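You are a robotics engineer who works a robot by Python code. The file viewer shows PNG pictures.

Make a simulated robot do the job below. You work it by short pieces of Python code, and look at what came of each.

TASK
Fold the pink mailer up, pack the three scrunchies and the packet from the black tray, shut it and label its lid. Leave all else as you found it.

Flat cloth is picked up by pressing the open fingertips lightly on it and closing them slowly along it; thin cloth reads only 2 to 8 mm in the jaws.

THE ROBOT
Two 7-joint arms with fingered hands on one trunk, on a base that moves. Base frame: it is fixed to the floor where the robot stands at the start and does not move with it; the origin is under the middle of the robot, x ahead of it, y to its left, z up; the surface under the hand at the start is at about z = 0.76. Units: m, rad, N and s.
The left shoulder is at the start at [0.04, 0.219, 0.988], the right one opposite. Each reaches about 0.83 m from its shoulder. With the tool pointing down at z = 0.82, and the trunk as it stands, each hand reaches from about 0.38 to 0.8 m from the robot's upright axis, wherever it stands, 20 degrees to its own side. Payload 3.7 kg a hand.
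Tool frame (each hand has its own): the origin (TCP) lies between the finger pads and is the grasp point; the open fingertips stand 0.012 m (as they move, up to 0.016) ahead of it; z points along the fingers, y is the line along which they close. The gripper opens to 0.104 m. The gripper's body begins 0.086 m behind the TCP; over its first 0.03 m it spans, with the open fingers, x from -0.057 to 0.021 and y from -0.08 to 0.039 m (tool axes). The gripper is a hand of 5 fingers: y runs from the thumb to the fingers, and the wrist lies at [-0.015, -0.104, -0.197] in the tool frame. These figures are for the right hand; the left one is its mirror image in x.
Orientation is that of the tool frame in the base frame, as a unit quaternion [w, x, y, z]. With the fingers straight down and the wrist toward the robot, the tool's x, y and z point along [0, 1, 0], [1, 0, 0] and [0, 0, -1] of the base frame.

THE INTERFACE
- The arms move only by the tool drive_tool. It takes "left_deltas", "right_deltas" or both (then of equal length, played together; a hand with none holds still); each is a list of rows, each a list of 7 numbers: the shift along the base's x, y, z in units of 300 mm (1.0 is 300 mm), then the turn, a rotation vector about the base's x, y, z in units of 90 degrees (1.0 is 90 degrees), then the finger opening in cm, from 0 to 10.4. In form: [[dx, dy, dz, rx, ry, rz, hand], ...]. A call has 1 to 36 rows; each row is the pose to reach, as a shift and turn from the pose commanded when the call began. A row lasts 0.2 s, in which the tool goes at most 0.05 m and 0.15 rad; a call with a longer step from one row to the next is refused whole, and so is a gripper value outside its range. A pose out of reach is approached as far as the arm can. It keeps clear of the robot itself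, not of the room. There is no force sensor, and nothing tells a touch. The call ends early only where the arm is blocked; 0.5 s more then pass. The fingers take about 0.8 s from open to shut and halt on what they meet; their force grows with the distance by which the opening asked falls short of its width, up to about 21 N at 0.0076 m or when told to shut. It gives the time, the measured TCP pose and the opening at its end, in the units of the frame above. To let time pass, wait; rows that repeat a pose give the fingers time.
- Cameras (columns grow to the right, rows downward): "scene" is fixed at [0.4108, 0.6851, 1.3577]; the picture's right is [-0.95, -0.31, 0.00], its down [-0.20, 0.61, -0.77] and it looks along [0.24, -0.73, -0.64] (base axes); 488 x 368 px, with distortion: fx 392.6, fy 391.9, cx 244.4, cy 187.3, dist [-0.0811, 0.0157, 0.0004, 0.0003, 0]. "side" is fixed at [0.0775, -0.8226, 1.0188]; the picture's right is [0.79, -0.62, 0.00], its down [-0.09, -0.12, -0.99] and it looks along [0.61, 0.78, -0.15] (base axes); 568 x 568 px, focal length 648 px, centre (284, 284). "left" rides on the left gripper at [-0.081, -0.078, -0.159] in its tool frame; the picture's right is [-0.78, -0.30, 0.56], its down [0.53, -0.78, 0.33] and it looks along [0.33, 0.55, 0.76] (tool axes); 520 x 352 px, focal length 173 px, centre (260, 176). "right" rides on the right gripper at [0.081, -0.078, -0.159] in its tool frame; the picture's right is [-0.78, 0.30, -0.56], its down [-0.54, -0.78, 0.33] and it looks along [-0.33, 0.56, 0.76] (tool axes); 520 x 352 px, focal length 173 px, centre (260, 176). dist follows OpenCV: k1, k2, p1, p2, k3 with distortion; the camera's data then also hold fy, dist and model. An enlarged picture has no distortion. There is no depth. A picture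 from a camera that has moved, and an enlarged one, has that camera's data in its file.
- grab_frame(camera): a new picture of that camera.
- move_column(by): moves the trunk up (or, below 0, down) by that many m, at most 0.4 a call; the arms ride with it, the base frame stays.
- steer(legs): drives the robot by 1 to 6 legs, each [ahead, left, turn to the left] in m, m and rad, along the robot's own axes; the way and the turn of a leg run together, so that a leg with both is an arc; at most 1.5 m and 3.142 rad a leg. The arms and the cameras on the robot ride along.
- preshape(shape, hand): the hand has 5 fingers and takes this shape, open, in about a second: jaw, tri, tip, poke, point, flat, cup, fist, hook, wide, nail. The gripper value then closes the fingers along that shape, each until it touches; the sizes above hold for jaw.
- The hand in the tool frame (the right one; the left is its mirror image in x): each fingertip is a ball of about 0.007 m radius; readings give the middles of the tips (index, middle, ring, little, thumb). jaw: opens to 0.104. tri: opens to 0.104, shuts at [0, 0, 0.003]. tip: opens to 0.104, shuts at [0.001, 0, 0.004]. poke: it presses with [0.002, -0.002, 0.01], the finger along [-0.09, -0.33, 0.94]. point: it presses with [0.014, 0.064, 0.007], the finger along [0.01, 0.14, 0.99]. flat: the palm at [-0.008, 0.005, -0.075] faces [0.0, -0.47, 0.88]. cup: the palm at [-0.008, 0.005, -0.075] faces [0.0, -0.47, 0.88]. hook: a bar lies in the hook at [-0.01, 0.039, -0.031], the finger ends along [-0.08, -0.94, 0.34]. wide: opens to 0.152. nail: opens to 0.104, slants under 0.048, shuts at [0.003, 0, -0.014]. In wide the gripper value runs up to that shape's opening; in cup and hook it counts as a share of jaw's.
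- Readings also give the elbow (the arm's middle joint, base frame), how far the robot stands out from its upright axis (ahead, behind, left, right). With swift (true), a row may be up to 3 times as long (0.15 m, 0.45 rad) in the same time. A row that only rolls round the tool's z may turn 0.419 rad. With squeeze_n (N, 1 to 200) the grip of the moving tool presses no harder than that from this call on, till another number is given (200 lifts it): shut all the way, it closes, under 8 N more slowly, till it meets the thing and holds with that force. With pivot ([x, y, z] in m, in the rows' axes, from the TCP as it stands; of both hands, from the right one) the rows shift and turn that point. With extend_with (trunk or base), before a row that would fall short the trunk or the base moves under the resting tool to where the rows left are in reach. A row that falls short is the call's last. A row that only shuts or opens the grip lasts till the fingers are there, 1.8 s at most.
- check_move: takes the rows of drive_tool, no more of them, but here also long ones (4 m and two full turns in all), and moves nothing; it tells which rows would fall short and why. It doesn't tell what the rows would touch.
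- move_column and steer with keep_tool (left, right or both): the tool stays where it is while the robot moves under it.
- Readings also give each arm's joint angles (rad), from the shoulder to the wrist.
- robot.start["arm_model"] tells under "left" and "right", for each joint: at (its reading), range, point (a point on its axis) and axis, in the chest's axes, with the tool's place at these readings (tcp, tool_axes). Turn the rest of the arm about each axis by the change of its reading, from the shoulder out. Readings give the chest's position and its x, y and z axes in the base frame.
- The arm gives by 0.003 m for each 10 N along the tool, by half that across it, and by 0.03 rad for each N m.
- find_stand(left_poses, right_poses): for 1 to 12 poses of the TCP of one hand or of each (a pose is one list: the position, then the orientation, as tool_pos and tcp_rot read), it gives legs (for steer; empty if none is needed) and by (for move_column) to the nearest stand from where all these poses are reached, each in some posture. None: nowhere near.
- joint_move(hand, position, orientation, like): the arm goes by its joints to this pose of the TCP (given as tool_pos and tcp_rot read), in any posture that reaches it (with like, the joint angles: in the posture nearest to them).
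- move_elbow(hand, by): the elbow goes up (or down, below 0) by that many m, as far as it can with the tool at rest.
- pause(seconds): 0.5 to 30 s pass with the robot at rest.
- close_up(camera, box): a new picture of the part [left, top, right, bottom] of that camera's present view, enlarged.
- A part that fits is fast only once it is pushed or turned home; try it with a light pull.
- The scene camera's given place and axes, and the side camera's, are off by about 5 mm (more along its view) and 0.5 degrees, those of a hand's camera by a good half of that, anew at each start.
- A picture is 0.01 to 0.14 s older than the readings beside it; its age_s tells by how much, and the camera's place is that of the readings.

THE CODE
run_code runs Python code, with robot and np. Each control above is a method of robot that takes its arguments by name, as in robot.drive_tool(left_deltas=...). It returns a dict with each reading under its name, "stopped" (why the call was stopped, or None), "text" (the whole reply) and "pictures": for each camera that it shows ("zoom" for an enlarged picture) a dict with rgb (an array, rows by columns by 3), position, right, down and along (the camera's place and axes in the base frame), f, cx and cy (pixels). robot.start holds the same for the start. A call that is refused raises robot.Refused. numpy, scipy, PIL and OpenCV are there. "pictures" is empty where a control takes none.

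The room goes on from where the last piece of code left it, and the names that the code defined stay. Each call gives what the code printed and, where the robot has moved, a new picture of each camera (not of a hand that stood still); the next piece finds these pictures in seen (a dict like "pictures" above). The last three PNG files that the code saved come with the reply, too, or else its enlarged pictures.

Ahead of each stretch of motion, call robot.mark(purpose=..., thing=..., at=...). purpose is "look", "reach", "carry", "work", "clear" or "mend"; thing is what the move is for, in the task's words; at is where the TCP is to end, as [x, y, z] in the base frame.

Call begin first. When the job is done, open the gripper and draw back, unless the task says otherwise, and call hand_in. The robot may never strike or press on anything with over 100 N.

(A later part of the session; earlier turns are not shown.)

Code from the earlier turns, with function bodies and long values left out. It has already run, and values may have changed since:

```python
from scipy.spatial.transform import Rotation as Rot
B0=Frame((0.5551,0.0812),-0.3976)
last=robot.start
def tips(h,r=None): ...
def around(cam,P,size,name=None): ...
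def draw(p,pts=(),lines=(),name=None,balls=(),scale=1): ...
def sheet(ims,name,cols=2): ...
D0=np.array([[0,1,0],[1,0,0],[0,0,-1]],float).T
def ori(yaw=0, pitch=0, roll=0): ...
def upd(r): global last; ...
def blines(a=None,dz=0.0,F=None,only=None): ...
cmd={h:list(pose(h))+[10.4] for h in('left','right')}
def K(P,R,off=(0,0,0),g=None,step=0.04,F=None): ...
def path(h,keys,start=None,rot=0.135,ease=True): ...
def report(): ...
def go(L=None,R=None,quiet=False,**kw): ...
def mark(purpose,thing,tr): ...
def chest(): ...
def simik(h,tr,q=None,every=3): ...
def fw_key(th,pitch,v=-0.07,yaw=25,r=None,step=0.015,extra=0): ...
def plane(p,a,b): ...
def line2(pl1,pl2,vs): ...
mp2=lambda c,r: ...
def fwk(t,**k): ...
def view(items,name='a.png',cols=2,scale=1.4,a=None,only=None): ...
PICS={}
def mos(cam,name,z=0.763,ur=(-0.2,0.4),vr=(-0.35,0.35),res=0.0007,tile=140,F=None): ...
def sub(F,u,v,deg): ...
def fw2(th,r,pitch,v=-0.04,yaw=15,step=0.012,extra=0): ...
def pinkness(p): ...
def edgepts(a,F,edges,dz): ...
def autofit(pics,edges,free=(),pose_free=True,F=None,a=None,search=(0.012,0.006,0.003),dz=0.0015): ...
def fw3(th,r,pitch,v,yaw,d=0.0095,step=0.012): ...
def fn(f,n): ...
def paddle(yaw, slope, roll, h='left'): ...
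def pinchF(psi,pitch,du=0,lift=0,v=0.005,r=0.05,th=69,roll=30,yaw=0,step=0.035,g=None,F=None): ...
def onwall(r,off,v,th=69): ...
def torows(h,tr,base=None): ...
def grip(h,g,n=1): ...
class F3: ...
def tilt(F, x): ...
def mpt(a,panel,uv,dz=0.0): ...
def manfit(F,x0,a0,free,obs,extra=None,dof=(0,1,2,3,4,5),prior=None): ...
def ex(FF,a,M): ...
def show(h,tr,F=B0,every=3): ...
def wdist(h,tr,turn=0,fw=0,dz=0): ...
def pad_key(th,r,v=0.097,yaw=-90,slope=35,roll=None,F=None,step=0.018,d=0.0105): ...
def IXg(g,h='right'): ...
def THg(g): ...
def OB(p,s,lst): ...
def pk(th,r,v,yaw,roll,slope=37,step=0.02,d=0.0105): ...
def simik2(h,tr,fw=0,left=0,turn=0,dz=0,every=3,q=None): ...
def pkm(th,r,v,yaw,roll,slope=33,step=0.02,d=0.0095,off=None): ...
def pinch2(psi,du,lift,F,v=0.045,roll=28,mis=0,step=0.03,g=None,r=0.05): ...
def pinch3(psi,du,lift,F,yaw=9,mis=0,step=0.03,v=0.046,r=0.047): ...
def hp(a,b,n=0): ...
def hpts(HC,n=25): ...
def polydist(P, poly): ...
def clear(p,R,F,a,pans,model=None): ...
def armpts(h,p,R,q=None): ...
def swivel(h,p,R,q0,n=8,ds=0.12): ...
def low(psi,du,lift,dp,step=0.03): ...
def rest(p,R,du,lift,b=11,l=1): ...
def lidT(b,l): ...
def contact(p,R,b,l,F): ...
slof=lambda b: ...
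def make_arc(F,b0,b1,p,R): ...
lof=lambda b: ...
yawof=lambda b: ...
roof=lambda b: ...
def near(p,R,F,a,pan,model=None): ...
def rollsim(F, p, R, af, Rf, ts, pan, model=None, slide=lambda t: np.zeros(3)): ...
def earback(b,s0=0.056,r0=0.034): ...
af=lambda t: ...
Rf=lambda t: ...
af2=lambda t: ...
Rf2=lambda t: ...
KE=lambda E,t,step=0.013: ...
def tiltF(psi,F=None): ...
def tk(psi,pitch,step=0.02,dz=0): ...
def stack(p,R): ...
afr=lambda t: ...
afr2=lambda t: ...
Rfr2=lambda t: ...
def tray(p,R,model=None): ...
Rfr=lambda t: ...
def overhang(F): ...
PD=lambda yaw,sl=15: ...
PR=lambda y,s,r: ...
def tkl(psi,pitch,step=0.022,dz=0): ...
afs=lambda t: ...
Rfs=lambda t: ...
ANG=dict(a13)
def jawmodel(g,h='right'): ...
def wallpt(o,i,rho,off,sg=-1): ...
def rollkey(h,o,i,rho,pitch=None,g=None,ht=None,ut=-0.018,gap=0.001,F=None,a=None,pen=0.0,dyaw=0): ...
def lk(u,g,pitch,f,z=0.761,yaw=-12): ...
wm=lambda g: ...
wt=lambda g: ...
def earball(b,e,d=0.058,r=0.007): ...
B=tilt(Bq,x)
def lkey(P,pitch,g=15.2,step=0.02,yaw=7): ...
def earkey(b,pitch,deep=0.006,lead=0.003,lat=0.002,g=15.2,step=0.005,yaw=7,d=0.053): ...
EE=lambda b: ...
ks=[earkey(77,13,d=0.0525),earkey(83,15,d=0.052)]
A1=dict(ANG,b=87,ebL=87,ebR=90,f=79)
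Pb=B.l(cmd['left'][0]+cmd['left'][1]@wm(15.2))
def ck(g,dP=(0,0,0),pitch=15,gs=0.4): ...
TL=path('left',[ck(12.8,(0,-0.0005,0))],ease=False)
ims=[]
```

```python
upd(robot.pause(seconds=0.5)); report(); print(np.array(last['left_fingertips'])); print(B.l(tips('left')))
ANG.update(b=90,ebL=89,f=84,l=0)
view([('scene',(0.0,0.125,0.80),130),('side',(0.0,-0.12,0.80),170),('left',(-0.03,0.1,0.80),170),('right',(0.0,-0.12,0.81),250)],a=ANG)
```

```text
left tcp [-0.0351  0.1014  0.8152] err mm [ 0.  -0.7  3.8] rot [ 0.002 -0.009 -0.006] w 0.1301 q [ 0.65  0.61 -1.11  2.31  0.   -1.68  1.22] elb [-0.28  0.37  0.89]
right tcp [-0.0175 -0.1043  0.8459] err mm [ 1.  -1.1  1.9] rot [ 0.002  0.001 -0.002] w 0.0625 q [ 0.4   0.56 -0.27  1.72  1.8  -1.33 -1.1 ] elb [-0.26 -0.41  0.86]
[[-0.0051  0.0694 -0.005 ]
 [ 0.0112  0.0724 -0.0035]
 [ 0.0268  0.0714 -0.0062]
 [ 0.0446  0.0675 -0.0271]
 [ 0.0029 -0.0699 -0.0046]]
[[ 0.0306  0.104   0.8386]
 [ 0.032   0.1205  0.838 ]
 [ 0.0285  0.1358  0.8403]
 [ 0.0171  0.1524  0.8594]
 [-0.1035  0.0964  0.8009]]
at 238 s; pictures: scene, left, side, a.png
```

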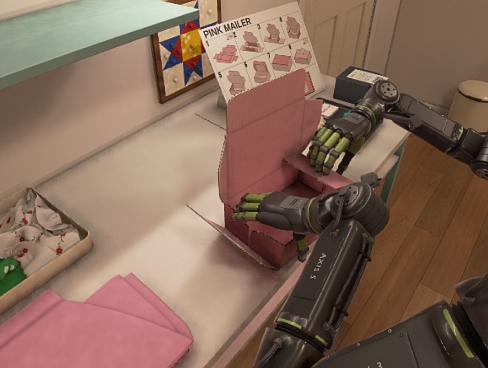

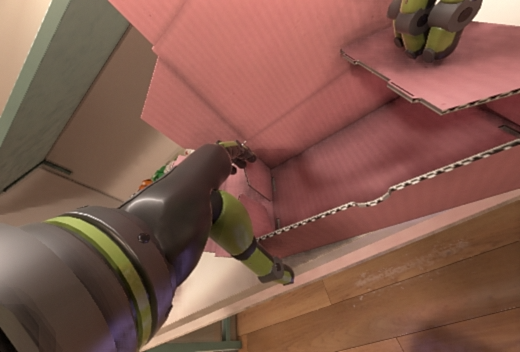

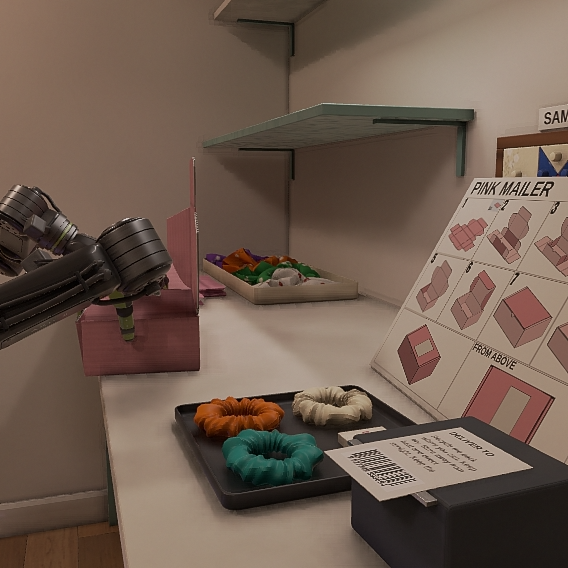

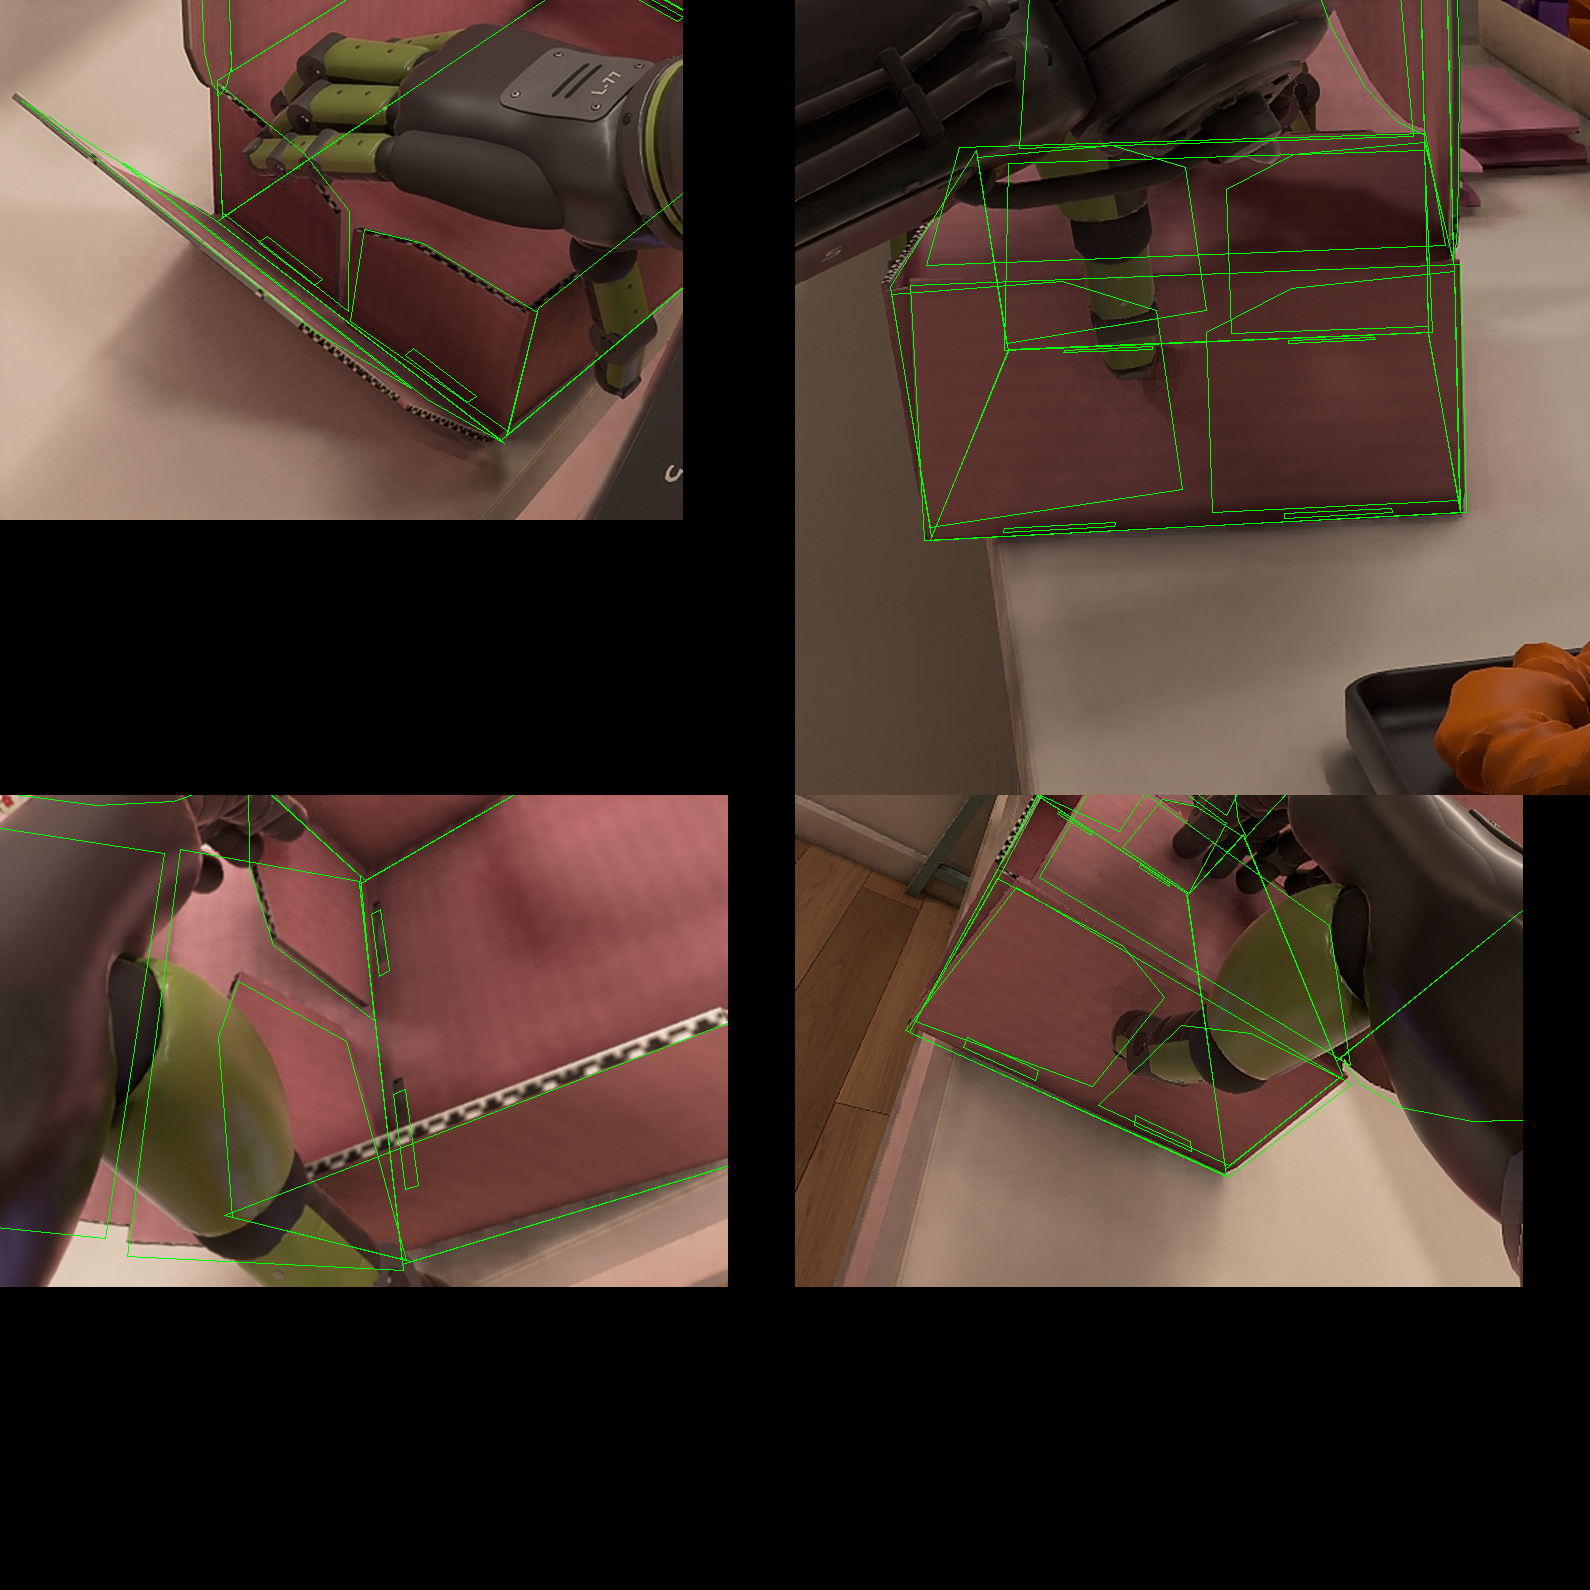

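```python
B=tilt(B,np.array([0.001,0,0,0,0,-0.45])); ANG.update(f=83,oR=90,iR=73)
Pb=B.l(cmd['left'][0]+cmd['left'][1]@wm(12.8)); print(Pb)
TL=path('left',[ck(11.0,(0,0,0),gs=0.22)],ease=False); print(len(TL))
def RK(i,rho,ht,gap=0.001,pen=0.001,h='right',ut=-0.0185,step=0.006,**kw):
    k=rollkey(h,90,i,rho,ht=ht,gap=gap,ut=ut,pen=pen,**kw); k['step']=step; k['gs']=0.5; print(np.round(B.l(k['p']),4),k['info']); return k
print(B.l(cmd['right'][0]))
KB=[RK(82,0.0515,0.052,gap=0.003),RK(95,0.051,0.048,gap=0.0015),RK(110,0.0505,0.044),RK(125,0.050,0.040)]
TR=path('right',KB,rot=0.05); print(len(TR))
mark('work','right inner wall of the pink mailer',TR)
go(L=TL,R=TR)
print(B.l(tips('left'))); print(B.l(tips('right')))
A1=dict(ANG,f=88,iR=125)
view([('scene',(0,-0.03,0.81),200),('side',(0,-0.12,0.81),170),('left',(0,-0.1,0.80),200),('right',(0,-0.1,0.81),300)],a=A1)
```

```text
[0.028  0.1214 0.8335]
11.0 thumb [-0.0896  0.095   0.8062]
9
[-0.0187 -0.1034  0.844 ]
[-0.0185 -0.1001  0.8378] (90, 82, np.float64(34.0), np.float64(6.49), 'mid', {'oR': (3.2, 'th'), 'iR': (-1.0, 'mid'), 'b': (55.6, 'lit'), 'l': (37.6, 'palm'), 'dR': (36.0, 'palm'), 'f': (55.5, 'ix'), 'table': (45.2, 'th')}, (np.float64(132.2), np.float64(121.3)))
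[-0.0185 -0.098   0.8298] (90, 95, np.float64(28.6), np.float64(6.13), 'mid', {'oR': (1.7, 'th'), 'iR': (-1.0, 'mid'), 'b': (49.7, 'lit'), 'l': (36.1, 'palm'), 'dR': (36.0, 'palm'), 'f': (52.6, 'ix'), 'table': (41.1, 'th')}, (np.float64(143.0), np.float64(128.5)))
[-0.0185 -0.0978  0.8209] (90, 110, np.float64(22.1), np.float64(5.6), 'mid', {'oR': (1.2, 'th'), 'iR': (-1.0, 'mid'), 'b': (45.0, 'lit'), 'l': (36.0, 'palm'), 'dR': (36.4, 'palm'), 'f': (50.3, 'ix2'), 'table': (37.1, 'th')}, (np.float64(155.5), np.float64(134.1)))
[-0.0185 -0.0996  0.8124] (90, 125, np.float64(16.0), np.float64(4.91), 'mid', {'oR': (1.3, 'th'), 'iR': (-1.0, 'mid'), 'b': (42.3, 'lit2'), 'l': (36.0, 'palm'), 'dR': (37.0, 'palm'), 'f': (48.7, 'ix2'), 'table': (33.0, 'th')}, (np.float64(165.0), np.float64(134.9)))
8
  >> left joints allow a turn about the tool's z of: [4.712, -0.873]
  >> right joints allow a turn about the tool's z of: [2.094, -2.618]
left tcp [-0.0314  0.1024  0.8214] err mm [-1.5 -0.9  2.6] rot [-0.004  0.004 -0.007] w 0.1121 q [ 0.67  0.61 -1.08  2.3   0.05 -1.66  1.19] elb [-0.28  0.36  0.89]
right tcp [-0.0181 -0.1     0.8113] err mm [ 0.4 -0.3 -1.1] rot [ 0.003  0.    -0.003] w 0.0503 q [ 0.51  0.59 -0.46  1.81  1.49 -1.35 -0.84] elb [-0.23 -0.41  0.88]
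[[ 0.0267  0.1035  0.8365]
 [ 0.026   0.121   0.8346]
 [ 0.0245  0.1372  0.8379]
 [ 0.0153  0.1512  0.8552]
 [-0.0895  0.0958  0.8052]]
[[-0.0238 -0.0678  0.8169]
 [-0.0073 -0.0681  0.8169]
 [ 0.0092 -0.0695  0.8208]
 [ 0.0246 -0.0714  0.8326]
 [-0.018  -0.1308  0.7989]]
at 240 s; pictures: scene, right, left, side, a.png
```

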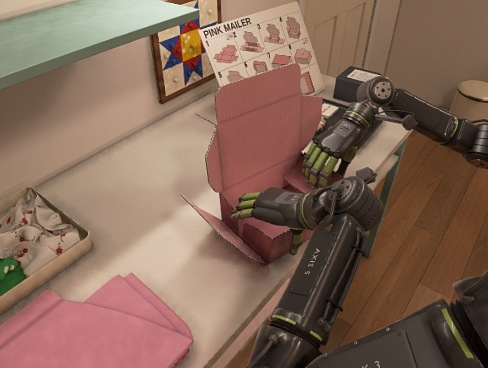

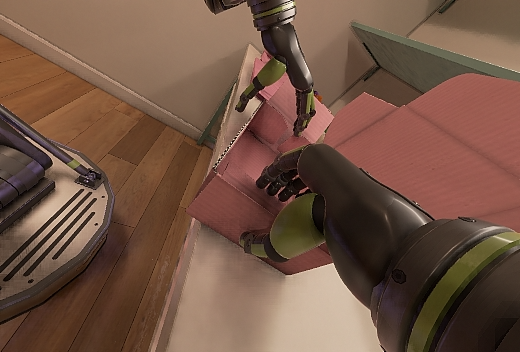

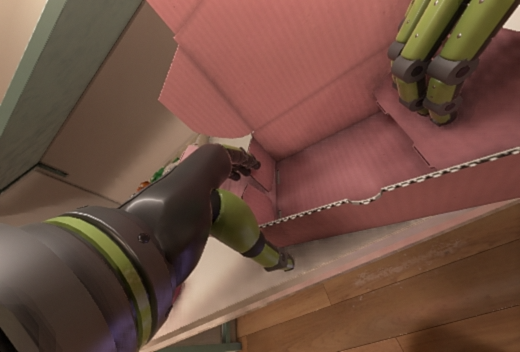

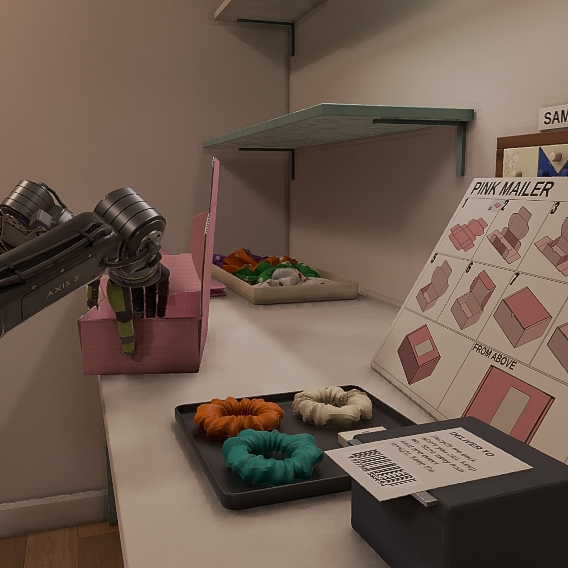

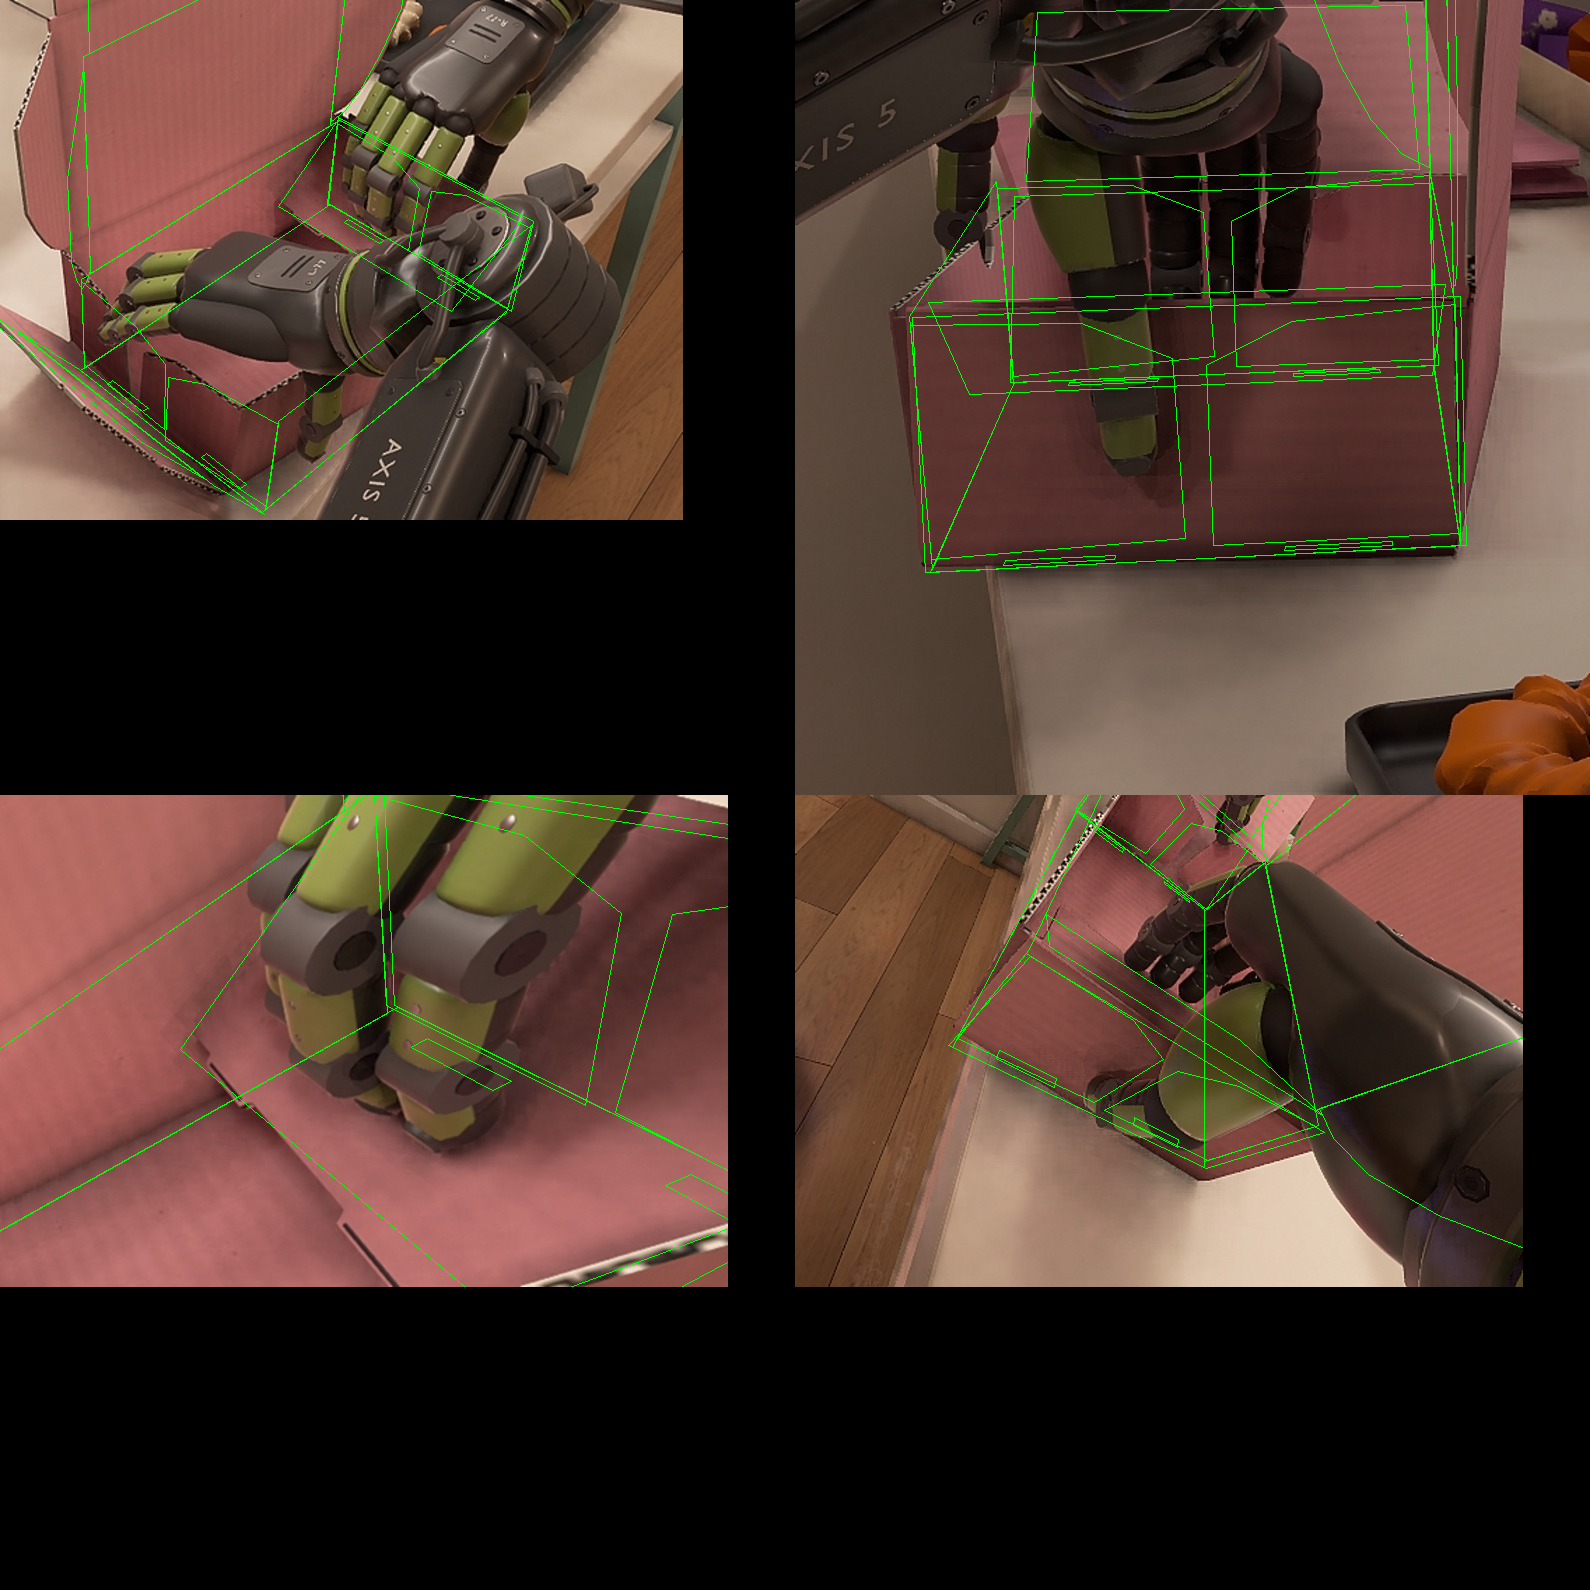

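```python
Bt=tilt(B,np.array([0.013,0,0,0,0,-6.0])); Bs=B; B=Bt
ANG.update(f=83,b=85,iR=125,ebL=86,efL=84)
ims=[]
for cam,P,s in [('scene',(0.0,0.125,0.80),130),('side',(0.0,-0.12,0.80),170),('left',(0.0,0.1,0.80),170),('scene',(0.05,-0.02,0.88),200)]:
    p=around(cam,B.w(P),s); PICS[len(ims)]=p
    ims.append(draw(p,lines=blines(ANG,only=['floor','b','f','l','ebL','efL','iL','slotL1','slotL-1']),scale=1.4))
sheet(ims,'a.png',2)
```

```text
at 240 s; pictures: a.png
```

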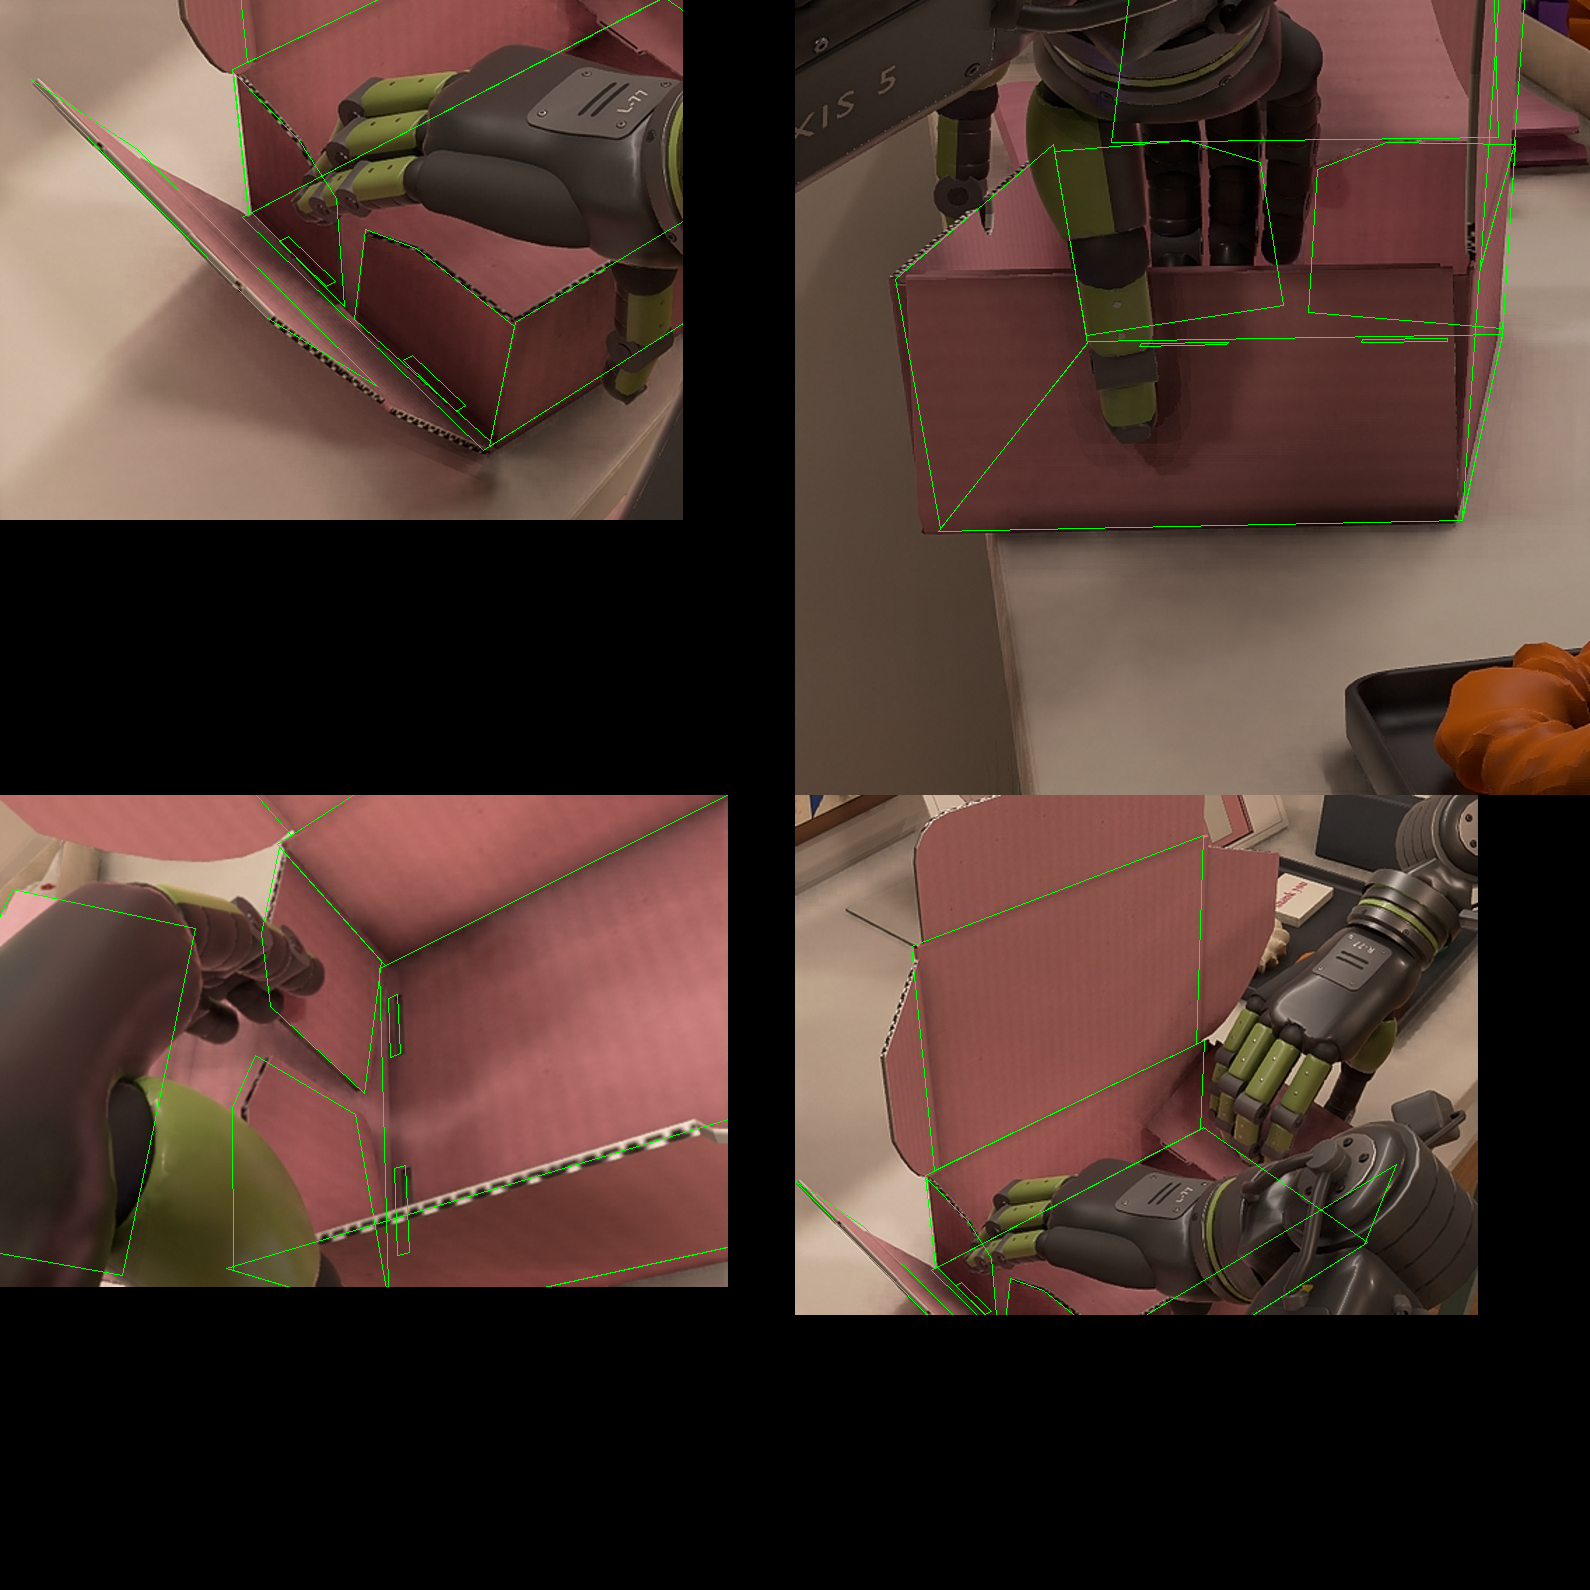

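```python
obs=OB(PICS[0],1.4,[((37,81),'iL',(0.0707,0.2735)),((486,453),'floor',(-0.0776,0.1195)),((367,232),'efL',(-0.1332,0.1887)),((513,321),'f',(-0.151,0.1165)),((234,73),'b',(0.150,0.1165))])
obs+=OB(PICS[1],1.4,[((130,532),'floor',(-0.0776,-0.1195)),((661,526),'floor',(0.0776,-0.1195)),((96,279),'f',(-0.151,-0.1165)),((258,145),'f',(-0.151,0.1165))])
obs+=OB(PICS[2],1.4,[((395,201),'floor',(0.056,0.1133)),((403,372),'floor',(-0.0245,0.1133)),((368,296),'ebL',(0.079,0.1887)),((267,264),'efL',(-0.1332,0.1887))])
obs+=OB(PICS[3],1.4,[((410,42),'l',(0.30,-0.1093)),((121,150),'l',(0.30,0.1093)),((409,332),'floor',(0.076,-0.1165))])
x,a=manfit(B,np.zeros(6),ANG,['f','b','efL','ebL','oL','l'],obs,dof=(0,1,5))
B=tilt(B,x); ANG.update(a); print(B0.l(B.w([0,0,0.76])), np.degrees(np.arctan2((B0.R.T@B.R)[1,0],(B0.R.T@B.R)[0,0])))
print(B.l(tips('left'))); print(B.l(tips('right')))
print(np.round(Rot.from_matrix(B.R.T@cmd['right'][1]@D0.T).as_euler('ZYX',degrees=True),1), B.l(cmd['right'][0]))
```

```text
x [-0.0018 -0.001   0.      0.      0.     -0.2481] {'f': 84.5, 'b': 83.9, 'efL': 84.4, 'ebL': 87.3, 'oL': 54.5, 'l': 1.2} res mm [-1.1 -0.9  1.4  0.6  0.4 -0.7  1.  -0.3  0.6 -1.7 -0.4  0.   1.  -1.3  0.7  0.1  0.7 -0.1  0.1  0.6 -0.3  0.9  0.2  0.5 -1.5 -1.2  1.1 -1.  -1.3
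  0.6  0.2  2.3]
[-0.0347 -0.0267  0.76  ] -11.467359011825998
[[ 0.0042  0.1054  0.8365]
 [ 0.0016  0.1228  0.8346]
 [-0.0017  0.1386  0.8379]
 [-0.0124  0.1515  0.8552]
 [-0.1105  0.0851  0.8052]]
[[-0.0273 -0.0704  0.8169]
 [-0.0109 -0.0689  0.8169]
 [ 0.0057 -0.0684  0.8208]
 [ 0.0212 -0.0687  0.8326]
 [-0.0147 -0.1324  0.7989]]
[ 96.2 -16.    0. ] [-0.0186 -0.1014  0.8124]
at 240 s; pictures: none, as the robot has not moved
```

```python
KB=[RK(140,0.0495,0.036,ut=-0.021,dyaw=6,gap=0.0005),RK(155,0.049,0.033,ut=-0.021,dyaw=6,gap=0.0005),RK(169,0.0485,0.031,ut=-0.021,dyaw=6,gap=0.0)]
TR=path('right',KB,rot=0.05); print(len(TR))
mark('work','right inner wall of the pink mailer',TR)
go(R=TR)
print(last['text'][:300])
print(B.l(tips('right')))
A1=dict(ANG,iR=169)
view([('scene',(0,-0.1,0.80),130),('side',(0,-0.12,0.81),170),('left',(0,-0.11,0.79),170),('right',(0,-0.11,0.81),300)],a=A1)
```

```text
[-0.0182 -0.1023  0.8045] (90, 140, np.float64(10.8), np.float64(3.99), 'ix', {'oR': (0.1, 'th'), 'iR': (-1.0, 'ix'), 'b': (51.6, 'lit2'), 'l': (49.6, 'palm'), 'dR': (47.6, 'wrist'), 'f': (43.3, 'ix2'), 'table': (28.8, 'th')}, (np.float64(172.2), np.float64(137.0)))
[-0.0188 -0.107   0.7985] (90, 155, np.float64(5.5), np.float64(2.95), 'ix', {'oR': (0.3, 'th'), 'iR': (-1.0, 'ix'), 'b': (50.9, 'lit2'), 'l': (50.3, 'palm'), 'dR': (49.2, 'wrist'), 'f': (42.3, 'ix3'), 'table': (25.9, 'th')}, (np.float64(178.4), np.float64(137.6)))
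[-0.0194 -0.1119  0.7947] (90, 169, np.float64(0.8), np.float64(1.82), 'ix', {'oR': (-0.1, 'th'), 'iR': (-1.0, 'ix'), 'b': (50.5, 'lit2'), 'l': (51.1, 'palm'), 'dR': (51.0, 'wrist'), 'f': (40.9, 'ix3'), 'table': (23.7, 'mid')}, (np.float64(181.9), np.float64(138.6)))
7
  >> right joints allow a turn about the tool's z of: [1.92, -2.793]
left tcp [-0.0537  0.0983  0.8215] err mm [-1.6 -0.7  2.7] rot [-0.004  0.003 -0.007] w 0.1121 q [ 0.67  0.62 -1.08  2.3   0.05 -1.66  1.19] elb [-0.33  0.33  0.89]
right tcp [-0.0194 -0.1125  0.7953] err mm [-0.  -0.5  0.6] rot [-0.003 -0.002 -0.004] w 0.0273 q [ 0.62  0.59 -0.61  1.83  1.3  -1.46 -0.69] elb [-0.17 -0.43  0.89]
t: 242.2
left_tool_pos: [0.5237, 0.1815, 0.8215]
left_tcp_rot: [0.107, 0.819, 0.559, 0.071]
left_width: 0.1121
left_shape: wide
left_fingertips: [[-0.0061, 0.0613, 0.0015], [0.0116, 0.0617, 0.0021], [0.0278, 0.0625, -0.0003], [0.0431, 0.0599, -0.0209], [0.0002, -0.0626, 0.0009]]
left_joint angles: [
[[-0.0277 -0.094   0.7916]
 [-0.0106 -0.0912  0.7927]
 [ 0.0059 -0.0916  0.7947]
 [ 0.0215 -0.0882  0.8079]
 [-0.0178 -0.128   0.7939]]
at 242 s; pictures: scene, right, side, a.png
```

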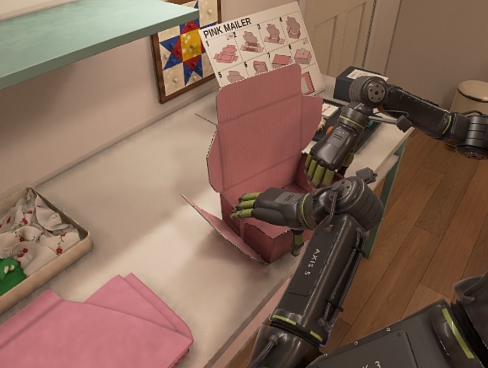

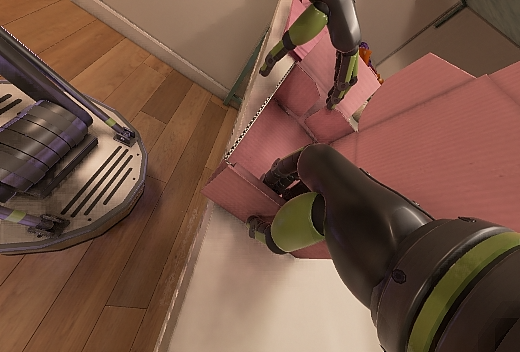

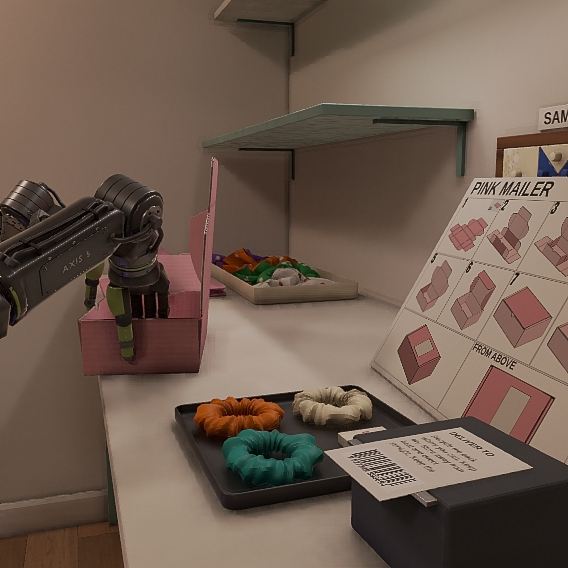

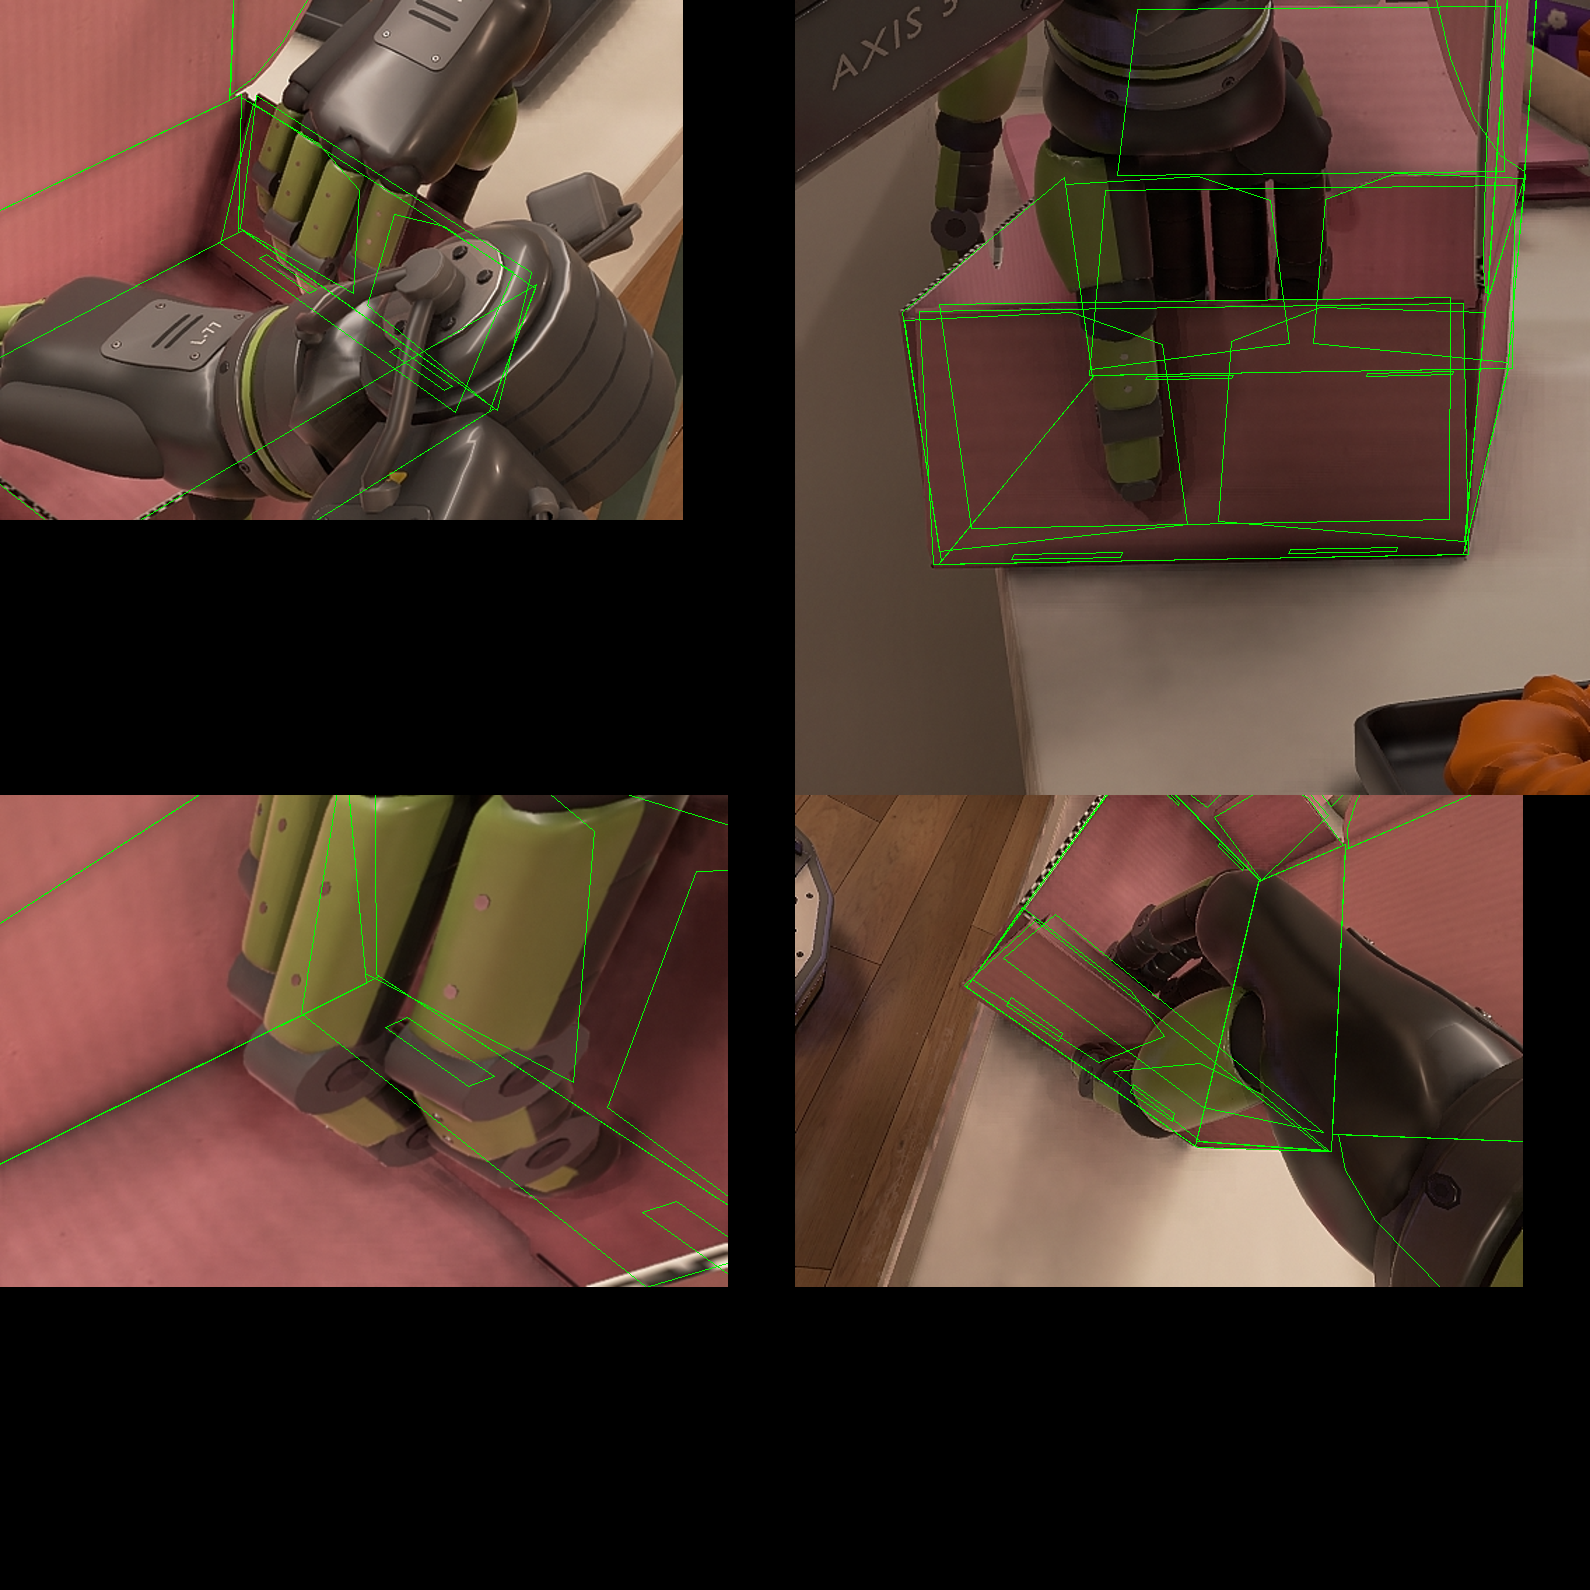

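```python
k1=K((-0.0195,-0.1160,0.7925),ori(96,-1,0),g=0.9,step=0.003); k1['gs']=0.35
k2=K((-0.0195,-0.1164,0.7905),ori(96,-1,0),g=0.0,step=0.001); k2['gs']=0.5
TR=path('right',[k1,k2],ease=False); TR+=[TR[-1]]; print(len(TR))
mark('work','tabs of the right inner wall',TR)
go(R=TR,squeeze_n=16)
print(last['text'][:120]); print([l for l in last['text'].split('\n') if 'lick' in l or 'hear' in l], list(last.keys()))
print(B.l(tips('right')))
A1=dict(ANG,iR=180)
view([('scene',(0,-0.1,0.80),130),('side',(0,-0.12,0.81),170),('left',(0,-0.11,0.79),170),('right',(0,-0.11,0.81),300)],a=A1)
```

```text
6
  >> right joints allow a turn about the tool's z of: [2.094, -2.793]
left tcp [-0.0523  0.1     0.8209] err mm [-0.3  1.1  2.1] rot [-0.004  0.003 -0.007] w 0.1121 q [ 0.67  0.62 -1.08  2.3   0.05 -1.66  1.19] elb [-0.33  0.33  0.89]
right tcp [-0.0193 -0.1141  0.7939] err mm [0.2 2.3 3.4] rot [0.007 0.002 0.   ] w 0.0214 q [ 0.64  0.59 -0.62  1.83  1.29 -1.48 -0.68] elb [-0.17 -0.43  0.89]
t: 243.7
left_tool_pos: [0.5258, 0.1822, 0.8209]
left_tcp_rot: [0.107, 0.819, 0.559, 0.071]
left_width: 0.1121
left_shap
[] ['stopped', 'text', 't', 'left_tool_pos', 'left_tcp_rot', 'left_width', 'left_shape', 'left_fingertips', 'left_joint angles', 'left_elbow', 'right_tool_pos', 'right_tcp_rot', 'right_width', 'right_shape', 'right_fingertips', 'right_joint angles', 'right_elbow', "right joints allow a turn about the tool's z of", 'trunk travel left (down, up)', 'robot x, y, heading', 'stands out', 'chest position', 'chest axes', 'pictures']
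[[-0.0276 -0.096   0.7902]
 [-0.0103 -0.0951  0.791 ]
 [ 0.0062 -0.0959  0.794 ]
 [ 0.0219 -0.0942  0.8062]
 [-0.0186 -0.1279  0.7923]]
at 244 s; pictures: scene, right, side, a.png
```

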